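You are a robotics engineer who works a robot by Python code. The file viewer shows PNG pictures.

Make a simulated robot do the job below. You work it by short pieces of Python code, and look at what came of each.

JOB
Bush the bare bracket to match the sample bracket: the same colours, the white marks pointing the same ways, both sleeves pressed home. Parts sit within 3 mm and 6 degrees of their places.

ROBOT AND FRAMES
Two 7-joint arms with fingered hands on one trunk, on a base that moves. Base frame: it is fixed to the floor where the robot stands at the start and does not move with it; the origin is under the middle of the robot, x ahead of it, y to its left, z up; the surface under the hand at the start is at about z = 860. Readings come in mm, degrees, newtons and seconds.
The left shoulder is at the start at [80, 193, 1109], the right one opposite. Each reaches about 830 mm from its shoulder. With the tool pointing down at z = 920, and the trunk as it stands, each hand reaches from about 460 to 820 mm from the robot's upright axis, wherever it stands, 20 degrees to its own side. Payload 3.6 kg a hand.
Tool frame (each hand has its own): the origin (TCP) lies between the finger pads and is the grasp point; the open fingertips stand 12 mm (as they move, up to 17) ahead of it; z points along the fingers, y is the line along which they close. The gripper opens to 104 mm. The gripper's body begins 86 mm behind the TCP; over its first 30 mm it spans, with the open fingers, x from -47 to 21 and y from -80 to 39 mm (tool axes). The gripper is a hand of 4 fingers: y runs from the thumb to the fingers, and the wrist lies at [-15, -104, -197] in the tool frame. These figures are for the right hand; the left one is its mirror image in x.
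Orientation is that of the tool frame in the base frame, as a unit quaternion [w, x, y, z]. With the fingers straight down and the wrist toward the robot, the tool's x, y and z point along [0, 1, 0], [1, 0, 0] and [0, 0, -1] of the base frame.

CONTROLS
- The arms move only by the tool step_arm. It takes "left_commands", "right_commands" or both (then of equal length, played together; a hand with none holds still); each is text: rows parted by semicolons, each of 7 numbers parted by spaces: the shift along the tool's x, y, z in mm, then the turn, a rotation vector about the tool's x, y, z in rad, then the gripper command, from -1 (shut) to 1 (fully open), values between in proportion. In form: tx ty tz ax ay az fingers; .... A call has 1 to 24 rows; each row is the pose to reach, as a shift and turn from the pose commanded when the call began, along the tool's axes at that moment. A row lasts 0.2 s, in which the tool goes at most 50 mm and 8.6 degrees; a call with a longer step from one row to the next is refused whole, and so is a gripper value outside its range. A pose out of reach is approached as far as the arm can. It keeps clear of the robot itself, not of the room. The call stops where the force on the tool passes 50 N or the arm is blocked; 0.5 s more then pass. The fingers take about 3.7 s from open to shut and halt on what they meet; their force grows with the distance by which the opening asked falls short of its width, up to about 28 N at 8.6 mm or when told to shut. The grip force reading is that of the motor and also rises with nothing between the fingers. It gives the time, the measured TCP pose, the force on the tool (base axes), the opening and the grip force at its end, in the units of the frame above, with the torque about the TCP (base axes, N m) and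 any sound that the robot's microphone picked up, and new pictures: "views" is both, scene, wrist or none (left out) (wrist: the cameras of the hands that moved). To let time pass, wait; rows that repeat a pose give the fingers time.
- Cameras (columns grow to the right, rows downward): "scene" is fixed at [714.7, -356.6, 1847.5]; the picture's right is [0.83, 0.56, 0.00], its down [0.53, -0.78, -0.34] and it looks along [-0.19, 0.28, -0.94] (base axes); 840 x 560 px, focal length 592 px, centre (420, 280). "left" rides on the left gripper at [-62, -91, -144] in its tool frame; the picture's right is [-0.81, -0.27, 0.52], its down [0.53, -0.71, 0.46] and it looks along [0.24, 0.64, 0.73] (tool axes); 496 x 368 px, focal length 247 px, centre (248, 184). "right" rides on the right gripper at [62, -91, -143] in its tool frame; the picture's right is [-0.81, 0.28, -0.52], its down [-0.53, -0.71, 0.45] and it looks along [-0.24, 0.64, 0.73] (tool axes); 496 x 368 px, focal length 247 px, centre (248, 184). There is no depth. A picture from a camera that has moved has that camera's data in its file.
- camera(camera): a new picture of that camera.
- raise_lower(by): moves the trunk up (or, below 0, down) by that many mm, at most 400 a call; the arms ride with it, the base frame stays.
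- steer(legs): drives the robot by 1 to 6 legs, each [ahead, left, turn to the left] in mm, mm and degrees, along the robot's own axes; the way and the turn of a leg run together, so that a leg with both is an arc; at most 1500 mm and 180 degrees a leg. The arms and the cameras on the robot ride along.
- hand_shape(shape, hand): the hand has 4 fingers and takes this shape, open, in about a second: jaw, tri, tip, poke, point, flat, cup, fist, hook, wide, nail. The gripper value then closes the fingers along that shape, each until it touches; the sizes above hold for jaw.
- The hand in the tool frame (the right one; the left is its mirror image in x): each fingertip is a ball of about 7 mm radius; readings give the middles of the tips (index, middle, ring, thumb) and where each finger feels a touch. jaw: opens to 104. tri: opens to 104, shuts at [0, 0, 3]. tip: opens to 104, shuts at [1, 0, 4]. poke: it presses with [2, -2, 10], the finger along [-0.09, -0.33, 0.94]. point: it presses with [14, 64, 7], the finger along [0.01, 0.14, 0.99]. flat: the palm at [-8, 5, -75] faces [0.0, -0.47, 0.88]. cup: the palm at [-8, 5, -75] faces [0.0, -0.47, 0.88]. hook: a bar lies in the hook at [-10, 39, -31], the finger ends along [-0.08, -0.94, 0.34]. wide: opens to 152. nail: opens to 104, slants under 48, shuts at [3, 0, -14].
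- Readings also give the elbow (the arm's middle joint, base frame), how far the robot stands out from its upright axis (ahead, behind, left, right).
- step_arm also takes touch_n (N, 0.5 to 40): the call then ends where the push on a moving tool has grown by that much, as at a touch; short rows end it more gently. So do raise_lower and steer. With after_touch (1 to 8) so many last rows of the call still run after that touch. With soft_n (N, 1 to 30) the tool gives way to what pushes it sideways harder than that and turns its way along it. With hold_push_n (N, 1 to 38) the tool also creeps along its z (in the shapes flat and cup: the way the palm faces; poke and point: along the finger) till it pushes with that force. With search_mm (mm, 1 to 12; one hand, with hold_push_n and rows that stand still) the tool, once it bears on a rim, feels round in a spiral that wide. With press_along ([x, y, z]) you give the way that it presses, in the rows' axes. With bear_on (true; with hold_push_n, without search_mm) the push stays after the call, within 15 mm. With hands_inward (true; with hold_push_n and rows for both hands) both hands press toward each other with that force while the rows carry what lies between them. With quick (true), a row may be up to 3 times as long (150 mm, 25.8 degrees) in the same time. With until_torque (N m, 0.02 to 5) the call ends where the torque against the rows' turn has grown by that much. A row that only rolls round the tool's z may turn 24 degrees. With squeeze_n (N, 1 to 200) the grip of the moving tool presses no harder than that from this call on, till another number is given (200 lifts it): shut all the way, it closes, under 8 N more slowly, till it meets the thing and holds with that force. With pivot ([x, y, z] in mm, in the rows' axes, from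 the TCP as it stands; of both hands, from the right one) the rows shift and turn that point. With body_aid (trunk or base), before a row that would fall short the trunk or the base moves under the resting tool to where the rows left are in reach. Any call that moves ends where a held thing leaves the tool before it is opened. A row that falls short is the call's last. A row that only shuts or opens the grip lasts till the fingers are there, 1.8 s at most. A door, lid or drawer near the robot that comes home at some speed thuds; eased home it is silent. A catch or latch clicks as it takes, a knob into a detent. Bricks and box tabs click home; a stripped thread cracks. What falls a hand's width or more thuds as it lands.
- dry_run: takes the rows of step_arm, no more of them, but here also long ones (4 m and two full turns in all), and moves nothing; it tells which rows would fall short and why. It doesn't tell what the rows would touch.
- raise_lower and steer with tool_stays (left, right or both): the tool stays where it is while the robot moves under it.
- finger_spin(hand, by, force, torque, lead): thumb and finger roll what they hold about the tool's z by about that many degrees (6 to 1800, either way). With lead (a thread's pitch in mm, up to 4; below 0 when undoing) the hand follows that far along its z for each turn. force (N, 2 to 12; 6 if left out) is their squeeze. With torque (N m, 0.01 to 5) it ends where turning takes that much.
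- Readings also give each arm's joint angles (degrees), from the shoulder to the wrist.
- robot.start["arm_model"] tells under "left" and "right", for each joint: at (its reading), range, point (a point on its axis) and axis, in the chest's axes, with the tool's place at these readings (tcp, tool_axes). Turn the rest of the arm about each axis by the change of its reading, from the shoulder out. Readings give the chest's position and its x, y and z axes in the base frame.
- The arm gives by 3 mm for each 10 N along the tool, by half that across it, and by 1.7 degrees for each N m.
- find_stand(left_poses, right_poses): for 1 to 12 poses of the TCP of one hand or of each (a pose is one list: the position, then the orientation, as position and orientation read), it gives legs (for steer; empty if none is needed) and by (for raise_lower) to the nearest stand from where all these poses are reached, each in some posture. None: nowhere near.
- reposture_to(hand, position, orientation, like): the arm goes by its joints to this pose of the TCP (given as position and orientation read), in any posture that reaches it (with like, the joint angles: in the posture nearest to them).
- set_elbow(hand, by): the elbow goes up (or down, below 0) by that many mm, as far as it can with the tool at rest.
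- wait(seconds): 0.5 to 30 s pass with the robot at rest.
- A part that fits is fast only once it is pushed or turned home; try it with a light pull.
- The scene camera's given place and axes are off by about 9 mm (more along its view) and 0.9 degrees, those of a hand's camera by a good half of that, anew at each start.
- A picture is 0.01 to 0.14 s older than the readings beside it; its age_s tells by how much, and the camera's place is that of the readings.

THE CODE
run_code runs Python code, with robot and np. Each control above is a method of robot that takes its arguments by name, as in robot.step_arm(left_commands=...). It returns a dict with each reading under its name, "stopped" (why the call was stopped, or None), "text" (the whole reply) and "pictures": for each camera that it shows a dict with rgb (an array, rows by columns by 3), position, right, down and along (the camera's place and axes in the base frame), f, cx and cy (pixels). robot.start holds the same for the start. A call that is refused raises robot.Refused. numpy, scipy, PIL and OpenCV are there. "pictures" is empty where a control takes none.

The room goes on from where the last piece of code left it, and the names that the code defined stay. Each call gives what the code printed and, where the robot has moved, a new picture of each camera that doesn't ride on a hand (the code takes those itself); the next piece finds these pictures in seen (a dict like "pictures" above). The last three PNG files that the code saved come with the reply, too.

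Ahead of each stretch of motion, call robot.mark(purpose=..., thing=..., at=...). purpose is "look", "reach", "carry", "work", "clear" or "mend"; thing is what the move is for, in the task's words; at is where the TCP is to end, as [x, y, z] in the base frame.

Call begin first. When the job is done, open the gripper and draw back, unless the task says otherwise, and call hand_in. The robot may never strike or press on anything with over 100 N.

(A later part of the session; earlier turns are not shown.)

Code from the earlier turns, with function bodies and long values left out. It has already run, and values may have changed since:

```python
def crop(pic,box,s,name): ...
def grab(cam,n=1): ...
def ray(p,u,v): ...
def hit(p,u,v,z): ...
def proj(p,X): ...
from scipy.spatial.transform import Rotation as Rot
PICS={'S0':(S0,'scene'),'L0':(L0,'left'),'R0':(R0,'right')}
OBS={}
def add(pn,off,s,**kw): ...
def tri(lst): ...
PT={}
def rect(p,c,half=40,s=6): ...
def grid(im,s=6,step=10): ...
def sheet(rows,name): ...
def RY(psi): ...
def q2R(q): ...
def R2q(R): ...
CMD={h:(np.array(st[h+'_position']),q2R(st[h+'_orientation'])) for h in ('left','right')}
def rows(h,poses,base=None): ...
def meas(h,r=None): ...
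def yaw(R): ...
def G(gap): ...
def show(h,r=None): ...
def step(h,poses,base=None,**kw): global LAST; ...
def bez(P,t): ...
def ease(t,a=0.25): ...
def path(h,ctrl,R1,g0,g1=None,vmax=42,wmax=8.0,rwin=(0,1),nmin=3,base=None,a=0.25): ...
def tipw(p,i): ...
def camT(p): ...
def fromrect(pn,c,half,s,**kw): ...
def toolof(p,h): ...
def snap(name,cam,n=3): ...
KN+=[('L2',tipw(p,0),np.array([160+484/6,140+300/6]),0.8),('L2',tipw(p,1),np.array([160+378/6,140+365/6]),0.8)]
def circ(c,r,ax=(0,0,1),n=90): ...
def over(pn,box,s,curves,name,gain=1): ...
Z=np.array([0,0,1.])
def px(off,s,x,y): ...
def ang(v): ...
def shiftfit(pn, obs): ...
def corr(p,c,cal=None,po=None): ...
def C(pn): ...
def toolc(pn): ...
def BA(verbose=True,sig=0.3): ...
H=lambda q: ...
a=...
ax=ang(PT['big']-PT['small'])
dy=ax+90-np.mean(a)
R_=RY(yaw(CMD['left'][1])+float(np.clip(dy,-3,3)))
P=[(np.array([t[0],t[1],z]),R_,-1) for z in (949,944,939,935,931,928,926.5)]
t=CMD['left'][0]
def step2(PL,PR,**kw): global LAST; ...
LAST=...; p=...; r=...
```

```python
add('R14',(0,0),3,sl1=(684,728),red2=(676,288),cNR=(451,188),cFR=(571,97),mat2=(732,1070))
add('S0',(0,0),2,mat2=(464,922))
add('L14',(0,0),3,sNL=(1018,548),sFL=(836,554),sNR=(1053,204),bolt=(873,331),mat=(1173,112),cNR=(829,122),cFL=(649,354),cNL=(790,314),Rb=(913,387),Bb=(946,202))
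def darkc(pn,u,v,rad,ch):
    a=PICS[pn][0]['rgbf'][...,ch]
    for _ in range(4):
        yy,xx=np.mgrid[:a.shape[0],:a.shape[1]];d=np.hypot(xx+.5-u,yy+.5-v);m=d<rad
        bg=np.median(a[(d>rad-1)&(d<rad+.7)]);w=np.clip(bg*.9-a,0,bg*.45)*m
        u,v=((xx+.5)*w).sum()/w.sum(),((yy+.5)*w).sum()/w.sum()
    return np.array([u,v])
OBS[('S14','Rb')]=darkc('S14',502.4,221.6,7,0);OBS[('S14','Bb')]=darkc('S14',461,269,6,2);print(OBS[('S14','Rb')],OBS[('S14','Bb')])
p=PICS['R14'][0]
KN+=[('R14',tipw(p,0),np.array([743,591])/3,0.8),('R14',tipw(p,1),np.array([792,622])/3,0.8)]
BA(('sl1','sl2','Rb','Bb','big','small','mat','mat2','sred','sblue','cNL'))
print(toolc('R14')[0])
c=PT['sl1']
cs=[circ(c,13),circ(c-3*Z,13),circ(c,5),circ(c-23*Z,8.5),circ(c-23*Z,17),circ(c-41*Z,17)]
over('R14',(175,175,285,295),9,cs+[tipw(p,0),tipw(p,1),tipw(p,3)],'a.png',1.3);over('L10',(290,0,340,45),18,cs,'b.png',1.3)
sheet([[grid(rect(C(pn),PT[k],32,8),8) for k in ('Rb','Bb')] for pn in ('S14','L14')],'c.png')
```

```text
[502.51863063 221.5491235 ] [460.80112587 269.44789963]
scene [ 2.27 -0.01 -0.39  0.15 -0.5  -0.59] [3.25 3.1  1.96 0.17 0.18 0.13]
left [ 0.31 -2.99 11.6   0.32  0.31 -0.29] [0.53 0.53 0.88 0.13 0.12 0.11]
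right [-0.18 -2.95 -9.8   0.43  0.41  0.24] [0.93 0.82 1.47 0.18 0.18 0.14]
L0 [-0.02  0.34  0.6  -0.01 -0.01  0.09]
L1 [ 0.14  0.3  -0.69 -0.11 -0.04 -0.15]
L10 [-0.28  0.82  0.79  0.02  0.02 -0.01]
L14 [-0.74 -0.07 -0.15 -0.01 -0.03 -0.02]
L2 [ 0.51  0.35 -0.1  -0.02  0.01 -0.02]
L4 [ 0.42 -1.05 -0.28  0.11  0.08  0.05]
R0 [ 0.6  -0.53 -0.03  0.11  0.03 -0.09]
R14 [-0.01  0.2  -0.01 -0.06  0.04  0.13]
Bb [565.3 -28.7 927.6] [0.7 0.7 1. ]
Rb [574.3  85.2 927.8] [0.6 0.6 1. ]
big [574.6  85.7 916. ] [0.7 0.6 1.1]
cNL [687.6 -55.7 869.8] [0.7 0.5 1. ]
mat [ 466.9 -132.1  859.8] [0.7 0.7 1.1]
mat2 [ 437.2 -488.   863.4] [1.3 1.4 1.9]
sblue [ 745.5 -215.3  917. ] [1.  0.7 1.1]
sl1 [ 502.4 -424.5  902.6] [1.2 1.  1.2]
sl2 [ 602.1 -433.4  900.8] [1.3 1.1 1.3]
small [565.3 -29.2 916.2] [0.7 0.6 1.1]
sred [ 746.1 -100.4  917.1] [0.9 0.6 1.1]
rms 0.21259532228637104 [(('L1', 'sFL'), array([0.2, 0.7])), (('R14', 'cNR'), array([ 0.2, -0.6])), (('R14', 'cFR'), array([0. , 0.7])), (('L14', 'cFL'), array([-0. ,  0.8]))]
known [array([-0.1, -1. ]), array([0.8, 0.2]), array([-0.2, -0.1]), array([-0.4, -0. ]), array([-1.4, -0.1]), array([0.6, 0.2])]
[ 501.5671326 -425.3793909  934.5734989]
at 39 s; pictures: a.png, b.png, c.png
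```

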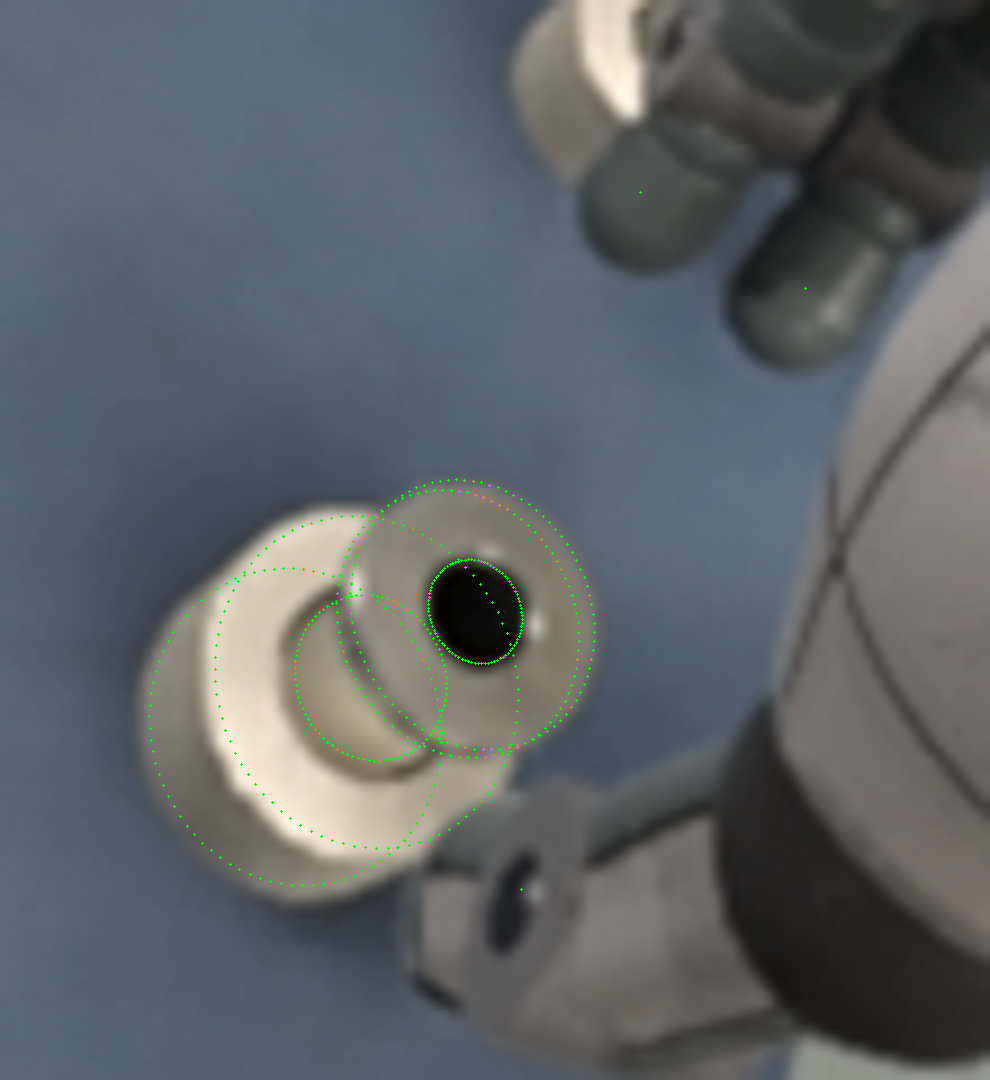

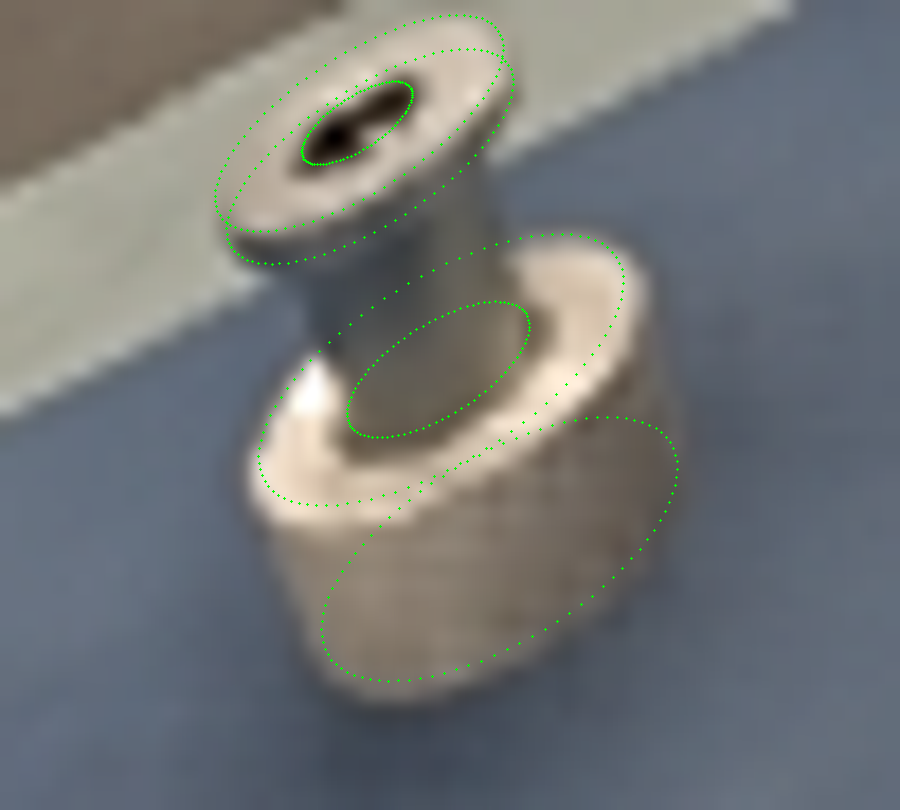

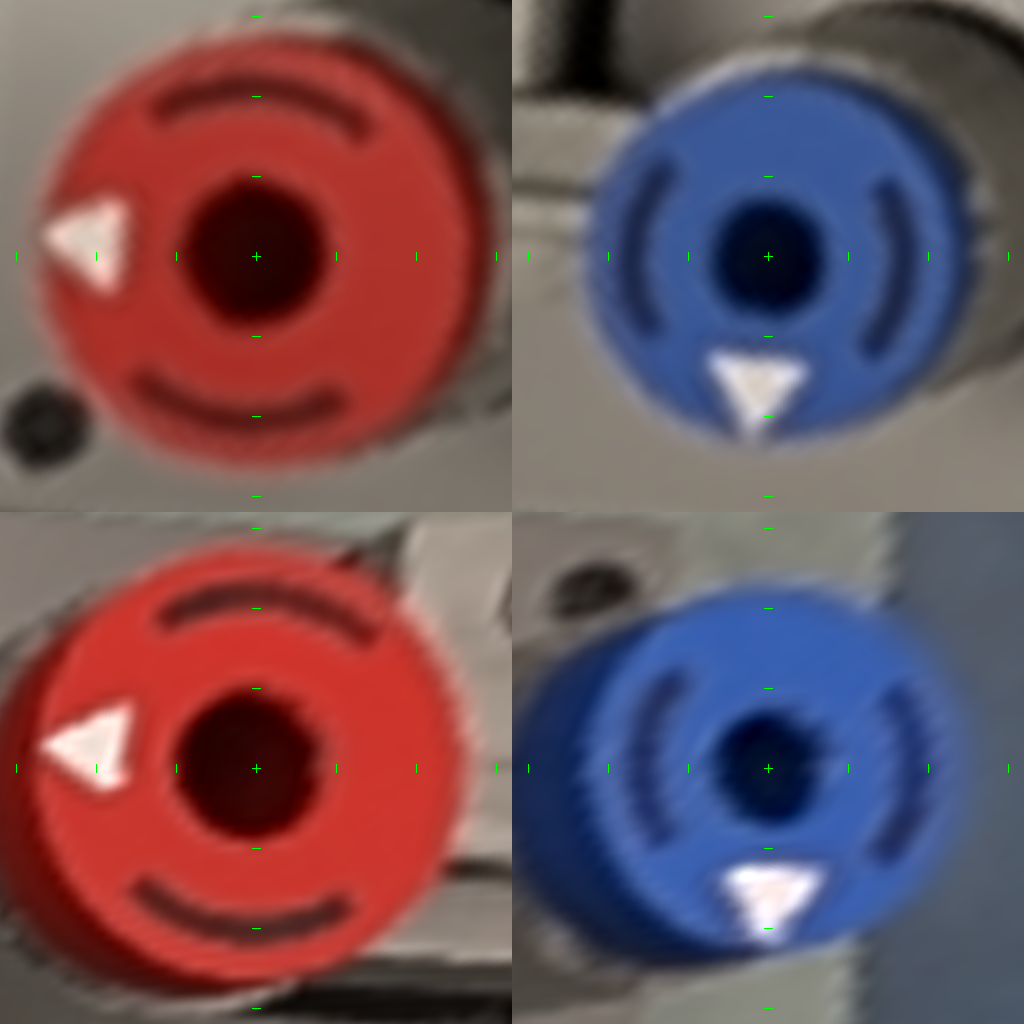

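```python
b=PT['big'];c=PT['Rb']
i1=over('L14',(275,105,345,175),10,[],None,1.2)
i2=over('L14',(212,62,262,112),14,[],None,1.2)
i3=over('L14',(275,105,345,175),10,[circ(c,27),circ(c-8*Z,27),circ(b,28.7),circ(b-33*Z,28.7)],None,1.2)
s=PT['sred']
i4=over('L14',(212,62,262,112),14,[circ(s,13),circ(s-3*Z,27),circ(s-11*Z,27),circ(s-47*Z,28.7)],None,1.2)
sheet([[i1,i2],[i3,i4]],'a.png')
s=PT['sblue']
over('R14',(120,0,190,50),16,[circ(s-3*Z,23),circ(s-11*Z,23),circ(s-47*Z,24.7)],'b.png',1.2)
over('L13',(205,200,320,305),10,[],'c.png',1.8)
```

```text
at 39 s; pictures: a.png, b.png, c.png
```

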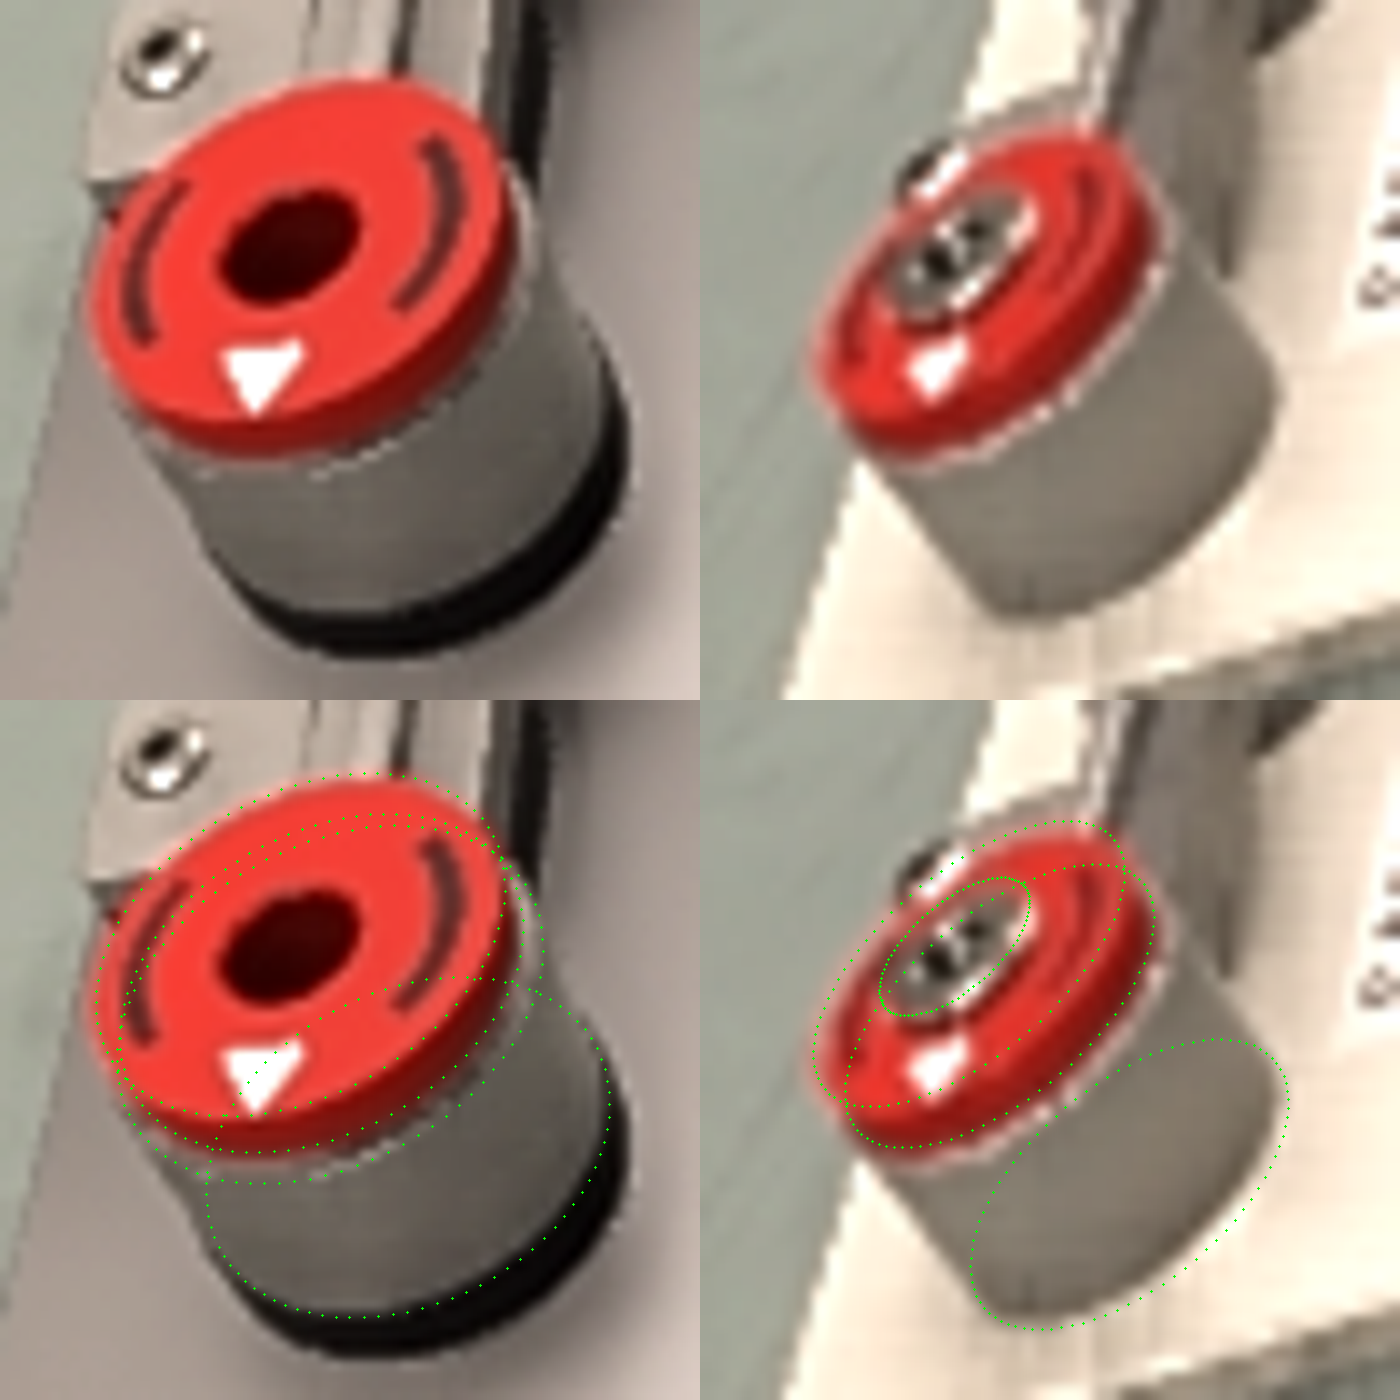

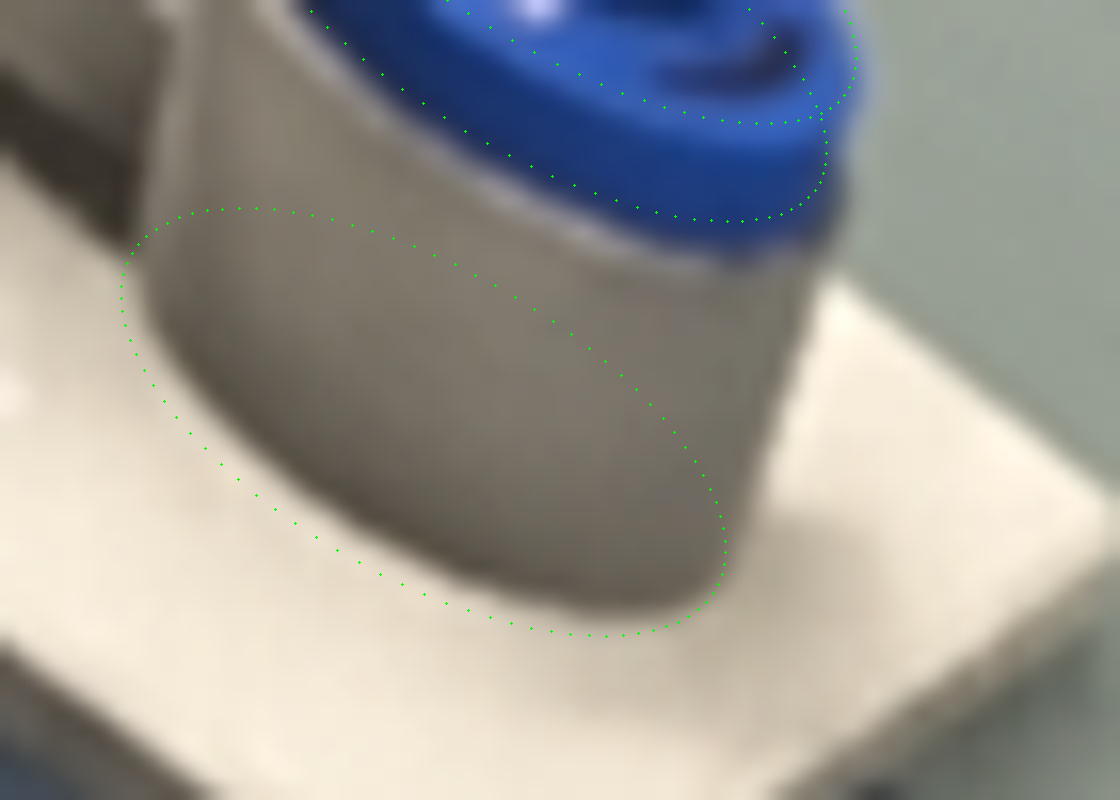

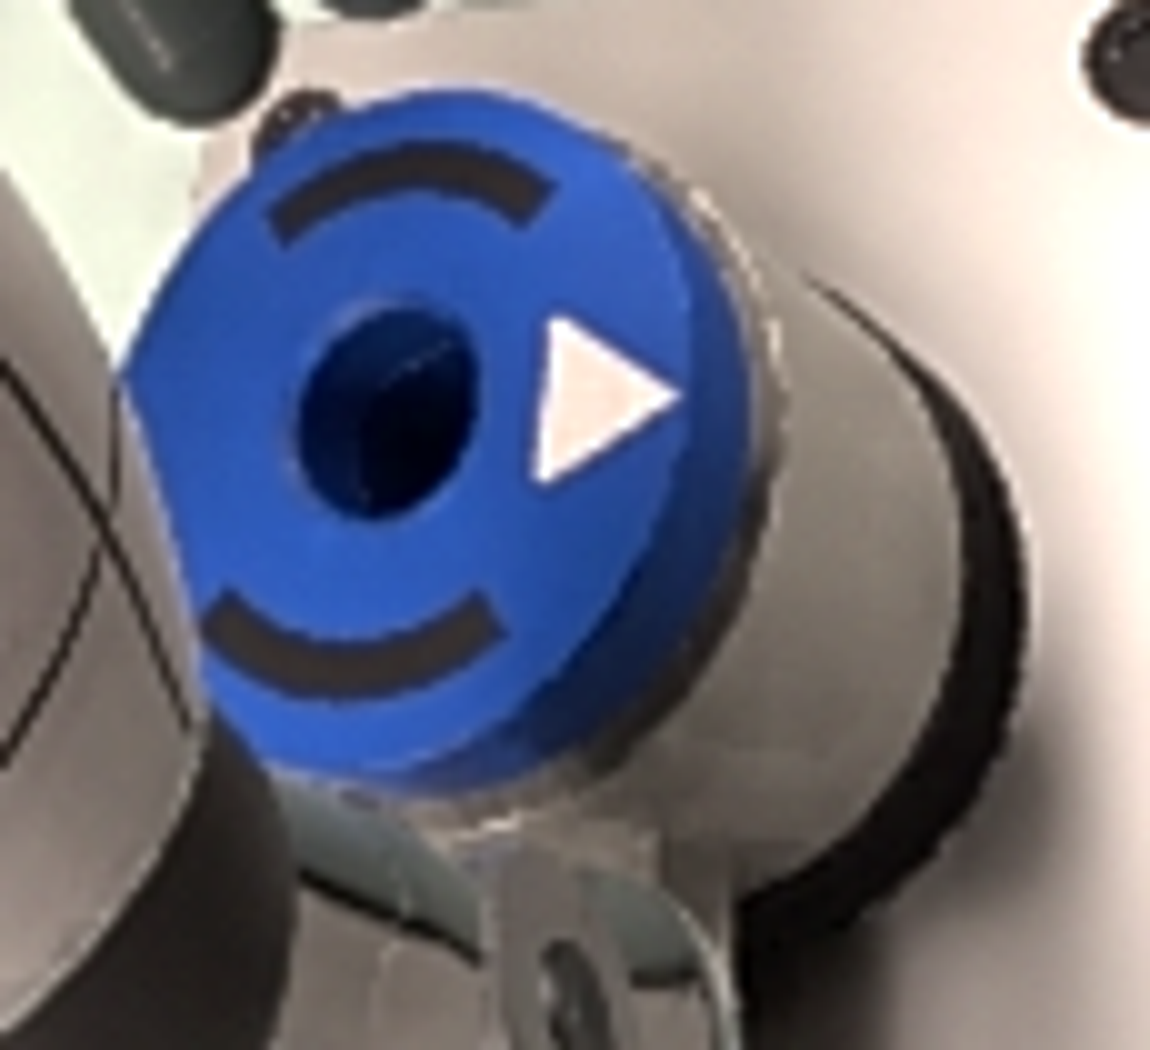

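```python
robot.mark(purpose='reach',thing='big sleeve',at=[502,-424.3,903])
P=path('right',[[501.8,-424.1,920],[501.8,-424.1,903.4]],RY(0),G(50),G(38),vmax=14);print(len(P))
r=step('right',P)
p=snap('R15','right');crop(p,(180,170,320,310),8,'a.png')
```

```text
4
right t 40.3 stop None p [ 499.7 -424.   903.7] yaw 0.0 z [ 0.      0.0028 -1.    ] F [-0.2, 0.1, 0.1] T [-0.02, 0.03, -0.01] gap 38.0 ff 0.0
  tips [[9.2, 26.3, 4.1], [-9.1, 26.1, 4.2], [-24.7, -7.7, -54.4], [-0.3, -26.5, 2.8]] q [84.0, 88.8, -54.2, 107.7, -105.2, 53.6, -156.5]
   {"right joints allow a turn about the tool's z of": [340.0, 0.0]}
R15 tool [ 501.  -423.4  903.3] yaw 0.07 [ 0.0015  0.0024 -1.    ]
at 40 s; pictures: scene, a.png
```

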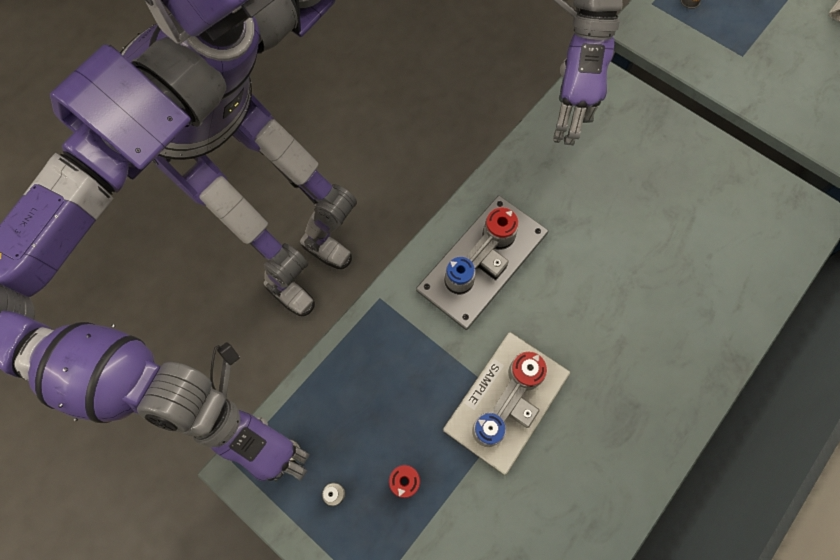

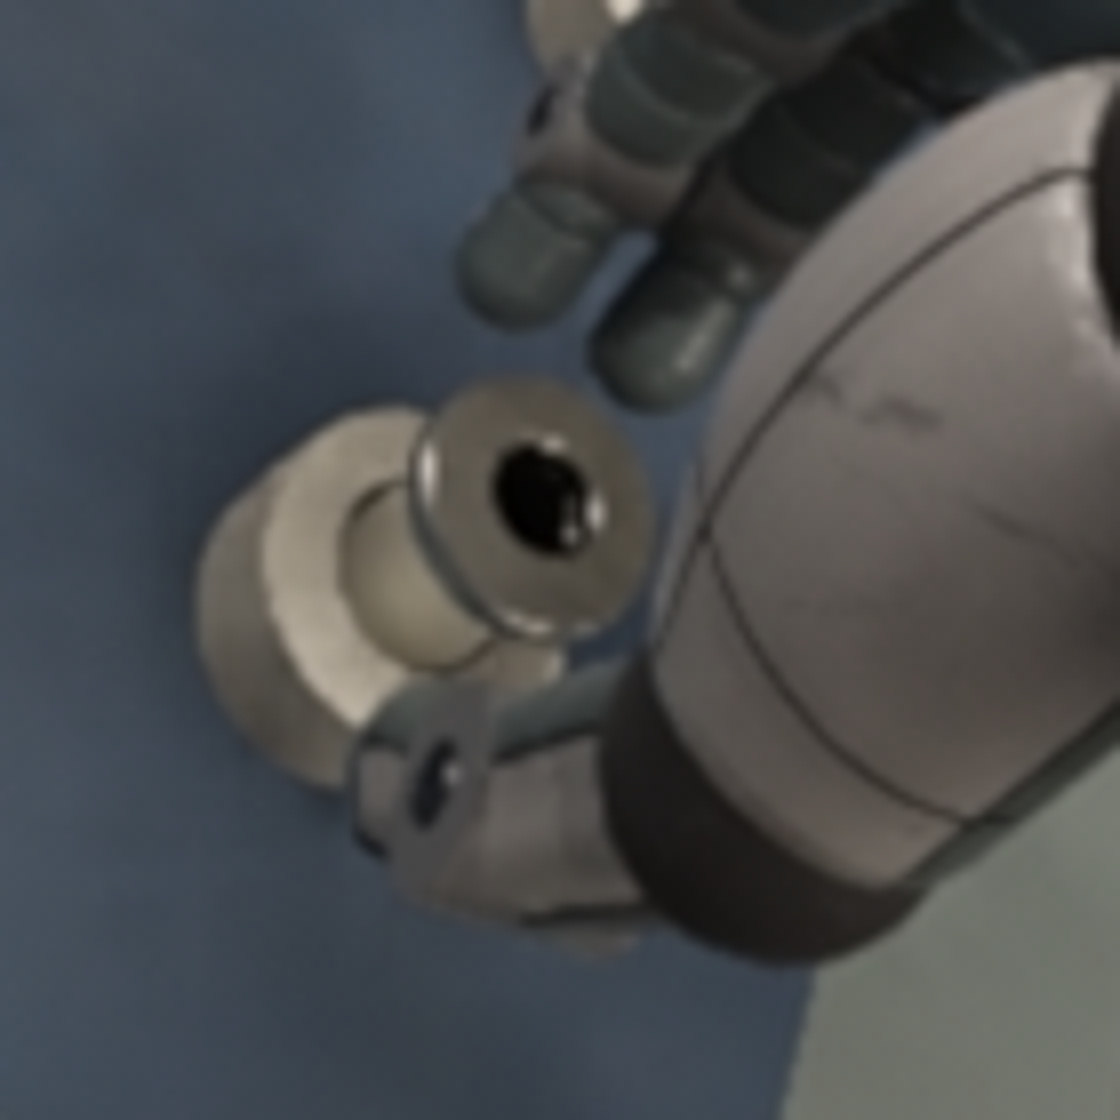

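```python
p=PICS['R15'][0]
add('R15',(180,170),8,sl1=(544,498))
KN+=[('R15',tipw(p,0),np.array(px((180,170),8,518,268)),0.8),('R15',tipw(p,1),np.array(px((180,170),8,651,351)),0.8)]
print({k:(proj(C('R15'),PT[k])*3).round() for k in ('red2','cNR','cFR','mat2')})
BA(('sl1','sl2'))
def intool(pn,X):
    t,R=toolc(pn);return R.T@(np.array(X)-t)
print(toolc('R15')[0],intool('R15',PT['sl1']))
c=PT['sl1']
cs=[circ(c,13),circ(c-3*Z,13),circ(c,5),circ(c-23*Z,9),circ(c-23*Z,18),circ(c-41*Z,18)]
over('R15',(190,185,290,285),10,cs+[tipw(p,0),tipw(p,1),tipw(p,3)],'a.png',1.4)
```

```text
{'red2': array([718., 233.]), 'cNR': array([477., 124.]), 'cFR': array([598.,  45.]), 'mat2': array([ 800., 1075.])}
scene [ 2.42  0.06 -0.15  0.15 -0.5  -0.59] [3.24 3.09 1.68 0.17 0.18 0.12]
left [ 0.3  -3.   11.65  0.31  0.31 -0.29] [0.52 0.53 0.86 0.13 0.12 0.11]
right [ 0.1  -3.48 -9.74  0.41  0.39  0.23] [0.78 0.76 1.41 0.17 0.17 0.13]
L0 [-0.02  0.32  0.63 -0.01 -0.01  0.09]
L1 [ 0.12  0.3  -0.69 -0.11 -0.04 -0.15]
L10 [-0.3   0.86  0.76  0.02  0.02 -0.01]
L14 [-0.75 -0.09 -0.14 -0.01 -0.03 -0.02]
L2 [ 0.48  0.36 -0.1  -0.03  0.01 -0.02]
L4 [ 0.43 -1.03 -0.3   0.11  0.08  0.05]
R0 [ 0.51 -0.43  0.    0.1   0.03 -0.1 ]
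R14 [-0.25  0.39 -0.06 -0.07  0.03  0.14]
R15 [ 0.36 -0.17  0.03  0.01  0.02 -0.  ]
sl1 [ 502.5 -424.4  902.6] [1.1 0.9 1.2]
sl2 [ 602.2 -433.3  900.8] [1.2 0.9 1.3]
rms 0.21076428351598392 [(('L1', 'sFL'), array([0.2, 0.7])), (('R14', 'cNR'), array([ 0.2, -0.6])), (('R14', 'cFR'), array([0. , 0.7])), (('L14', 'cFL'), array([-0. ,  0.8]))]
known [array([-0.1, -1. ]), array([0.8, 0.2]), array([-0.2, -0.1]), array([-0.4, -0. ]), array([-1.6,  0.4]), array([0.4, 0.7]), array([-0.2, -1.1]), array([ 0.5, -0.2])]
[ 501.27077722 -423.68244917  903.63018994] [-0.69189758  1.2217857   1.02378673]
at 40 s; pictures: a.png
```

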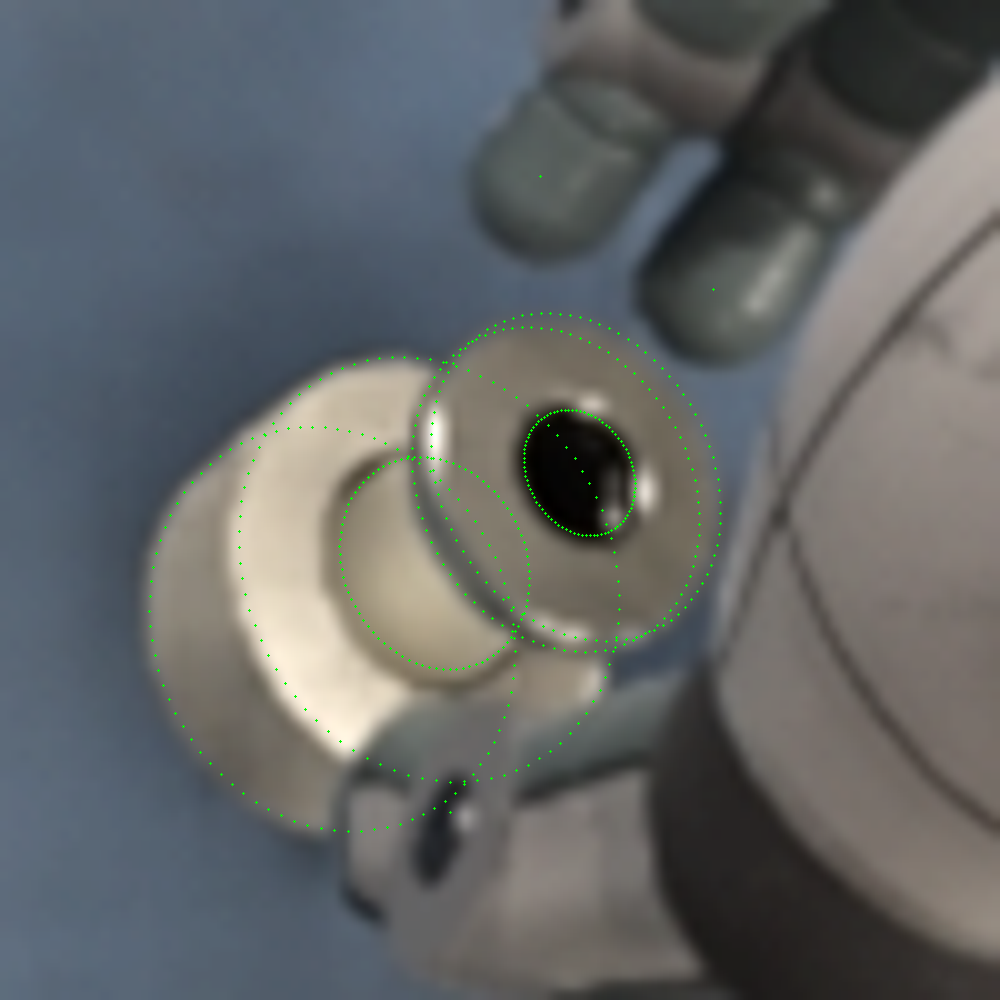

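```python
t=CMD['right'][0]+[1.0,-0.6,0.2];R_=CMD['right'][1]
r=step('right',[(t,R_,G(33)),(t,R_,-1)],squeeze_n=10)
p=snap('R16','right');over('R16',(180,170,320,310),8,[],'a.png',1.4)
```

```text
right t 42.0 stop None p [ 501.7 -423.7  902.6] yaw 0.0 z [ 0.      0.0028 -1.    ] F [-0.4, -0.1, 0.3] T [-0.01, 0.01, -0.02] gap 18.4 ff 10.4
  tips [[9.1, 15.9, 3.3], [-9.0, 15.3, 4.2], [-24.9, -7.1, -60.3], [1.2, -17.4, 3.9]] q [84.0, 88.7, -54.2, 107.5, -105.1, 53.6, -156.7]
   {'right_touch': [[6.3, 11.7, 4.0], [-7.0, 11.3, 4.8], None, [0.6, -12.0, 3.6]], "right joints allow a turn about the tool's z of": [340.0, 0.0]}
R16 tool [ 501.5 -423.9  903.1] yaw 0.03 [ 0.0005  0.0034 -1.    ]
at 42 s; pictures: scene, a.png
```

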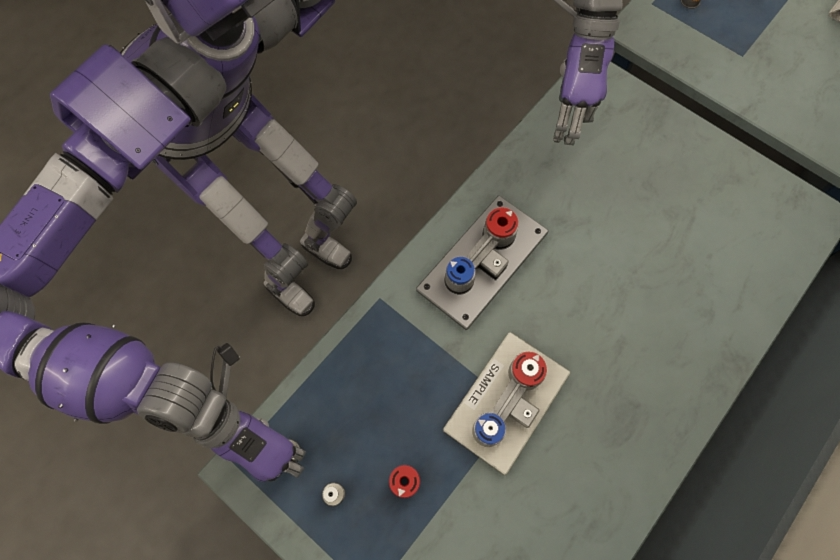

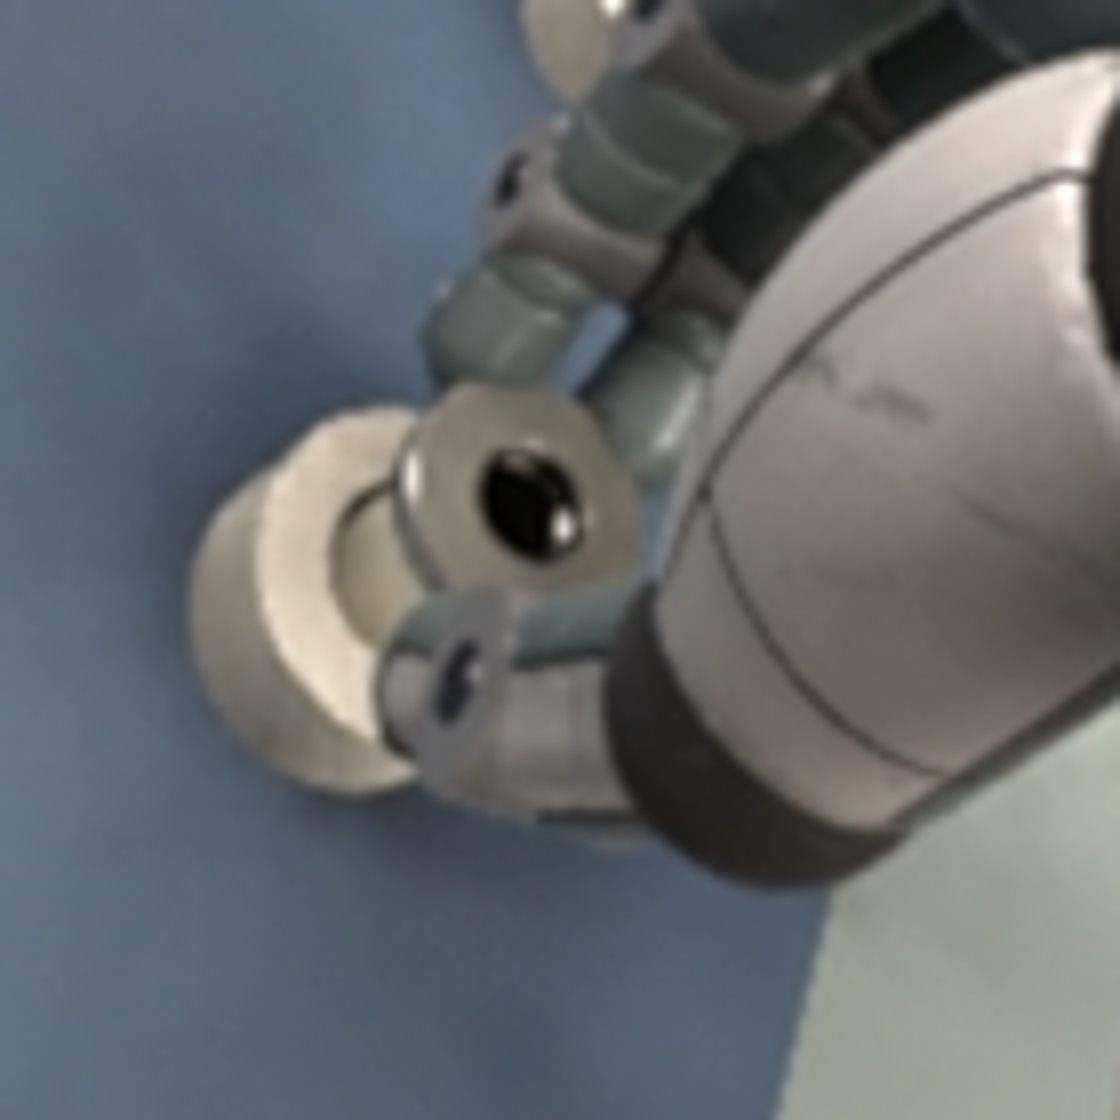

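```python
robot.mark(purpose='carry',thing='big sleeve',at=[574.3,85.2,942])
t=CMD['right'][0]
def liftpath(h,t,R0_,goal,R1,zc=1030,n=17):
    P=[(t+[0,0,z],R0_,-1) for z in (3,9,18,31)]
    ctrl=[t+[0,0,31],[t[0],t[1],zc-20],[t[0]+.2*(goal[0]-t[0]),t[1]+.2*(goal[1]-t[1]),zc],[goal[0],goal[1]-10,zc],goal]
    rv=Rot.from_matrix(R0_.T@R1).as_rotvec()
    for i in range(1,n+1):
        u=i/n;a=.35;v=1/(1-a/2);s=v*u if u<1-a else 1-v*(1-u)**2/(2*a)
        P.append((bez(ctrl,s),R0_@Rot.from_rotvec(rv*ease(u)).as_matrix(),-1))
    print(np.array([p[0] for p in P]).round(0).tolist(),max(np.linalg.norm(a[0]-b[0]) for a,b in zip(P,P[1:])))
    return P
def respace(ctrl,steps):
    ss=np.linspace(0,1,400);X=np.array([bez(ctrl,s) for s in ss]);L=np.r_[0,np.cumsum(np.linalg.norm(np.diff(X,axis=0),axis=1))]
    c=np.cumsum(steps);c=c/c[-1]
    return [np.array([np.interp(k*L[-1],L,X[:,j]) for j in range(3)]) for k in c],c
def liftpath(t,R0_,goal,R1,zc=1030,mid=11):
    P=[(t+[0,0,z],R0_,-1) for z in (3,9,18,31)]
    X,c=respace([t+[0,0,31],[t[0],t[1],zc-20],[t[0]+.2*(goal[0]-t[0]),t[1]+.2*(goal[1]-t[1]),zc],[goal[0],goal[1]-10,zc],goal],[20,28,36]+[40]*mid+[32,22,13,6,2])
    rv=Rot.from_matrix(R0_.T@R1).as_rotvec()
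    P+=[(x,R0_@Rot.from_rotvec(rv*u).as_matrix(),-1) for x,u in zip(X,c)]
    print(len(P),np.array([p[0] for p in P]).round(0).tolist(),max(np.linalg.norm(a[0]-b[0]) for a,b in zip(P,P[1:])))
    return P
P=liftpath(t,R_,[575,85,980],RY(35))
d=robot.dry_run(right_commands=rows('right',P));print(d['text'])
if 'every row' in d['text']:
    r=step('right',P)
    p=snap('R17','right');crop(p,(0,0,496,368),3,'a.png')
    p=snap('L17','left');crop(p,(240,60,360,180),9,'b.png')
    p=snap('S17','scene');crop(p,(440,160,580,300),7,'c.png')
```

```text
23 [[503.0, -425.0, 907.0], [503.0, -425.0, 913.0], [503.0, -425.0, 922.0], [503.0, -425.0, 935.0], [503.0, -422.0, 953.0], [505.0, -407.0, 974.0], [509.0, -379.0, 991.0], [514.0, -344.0, 1002.0], [520.0, -307.0, 1008.0], [525.0, -271.0, 1013.0], [530.0, -234.0, 1016.0], [535.0, -197.0, 1017.0], [541.0, -160.0, 1018.0], [546.0, -124.0, 1018.0], [551.0, -87.0, 1017.0], [556.0, -50.0, 1014.0], [562.0, -13.0, 1011.0], [567.0, 23.0, 1006.0], [571.0, 52.0, 1000.0], [573.0, 71.0, 993.0], [575.0, 81.0, 986.0], [575.0, 84.0, 982.0], [575.0, 85.0, 980.0]] 37.22229104315452
every row is in reach
right fingertips at the last pose, as now bent (base frame): [[583.0, 102.0, 975.0], [592.0, 86.0, 975.0], [583.0, 61.0, 1039.0], [559.0, 76.0, 976.0]]
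right t 47.1 stop None p [575.2  86.8 979.7] yaw 34.7 z [-0.001  -0.0062 -1.    ] F [0.3, 0.4, -0.4] T [0.0, 0.04, -0.01] gap 17.9 ff 10.2
  tips [[9.1, 15.9, 3.3], [-8.3, 15.7, 4.2], [-25.3, -3.8, -65.8], [1.2, -17.4, 3.9]] q [112.7, 12.4, -66.3, 88.4, -122.0, 81.2, -145.0]
   {'right_touch': [[6.0, 12.7, 4.5], [-5.4, 11.8, 4.3], None, [1.5, -10.6, 2.8]], "right joints allow a turn about the tool's z of": [100.0, -20.0]}
R17 tool [574.6  86.5 978.8] yaw 34.77 [-0.0011 -0.0015 -1.    ]
L17 tool [ 569.4  259.4 1024.2] yaw -60.16 [ 0.0016 -0.0039 -1.    ]
at 47 s; pictures: scene, a.png, b.png, c.png
```

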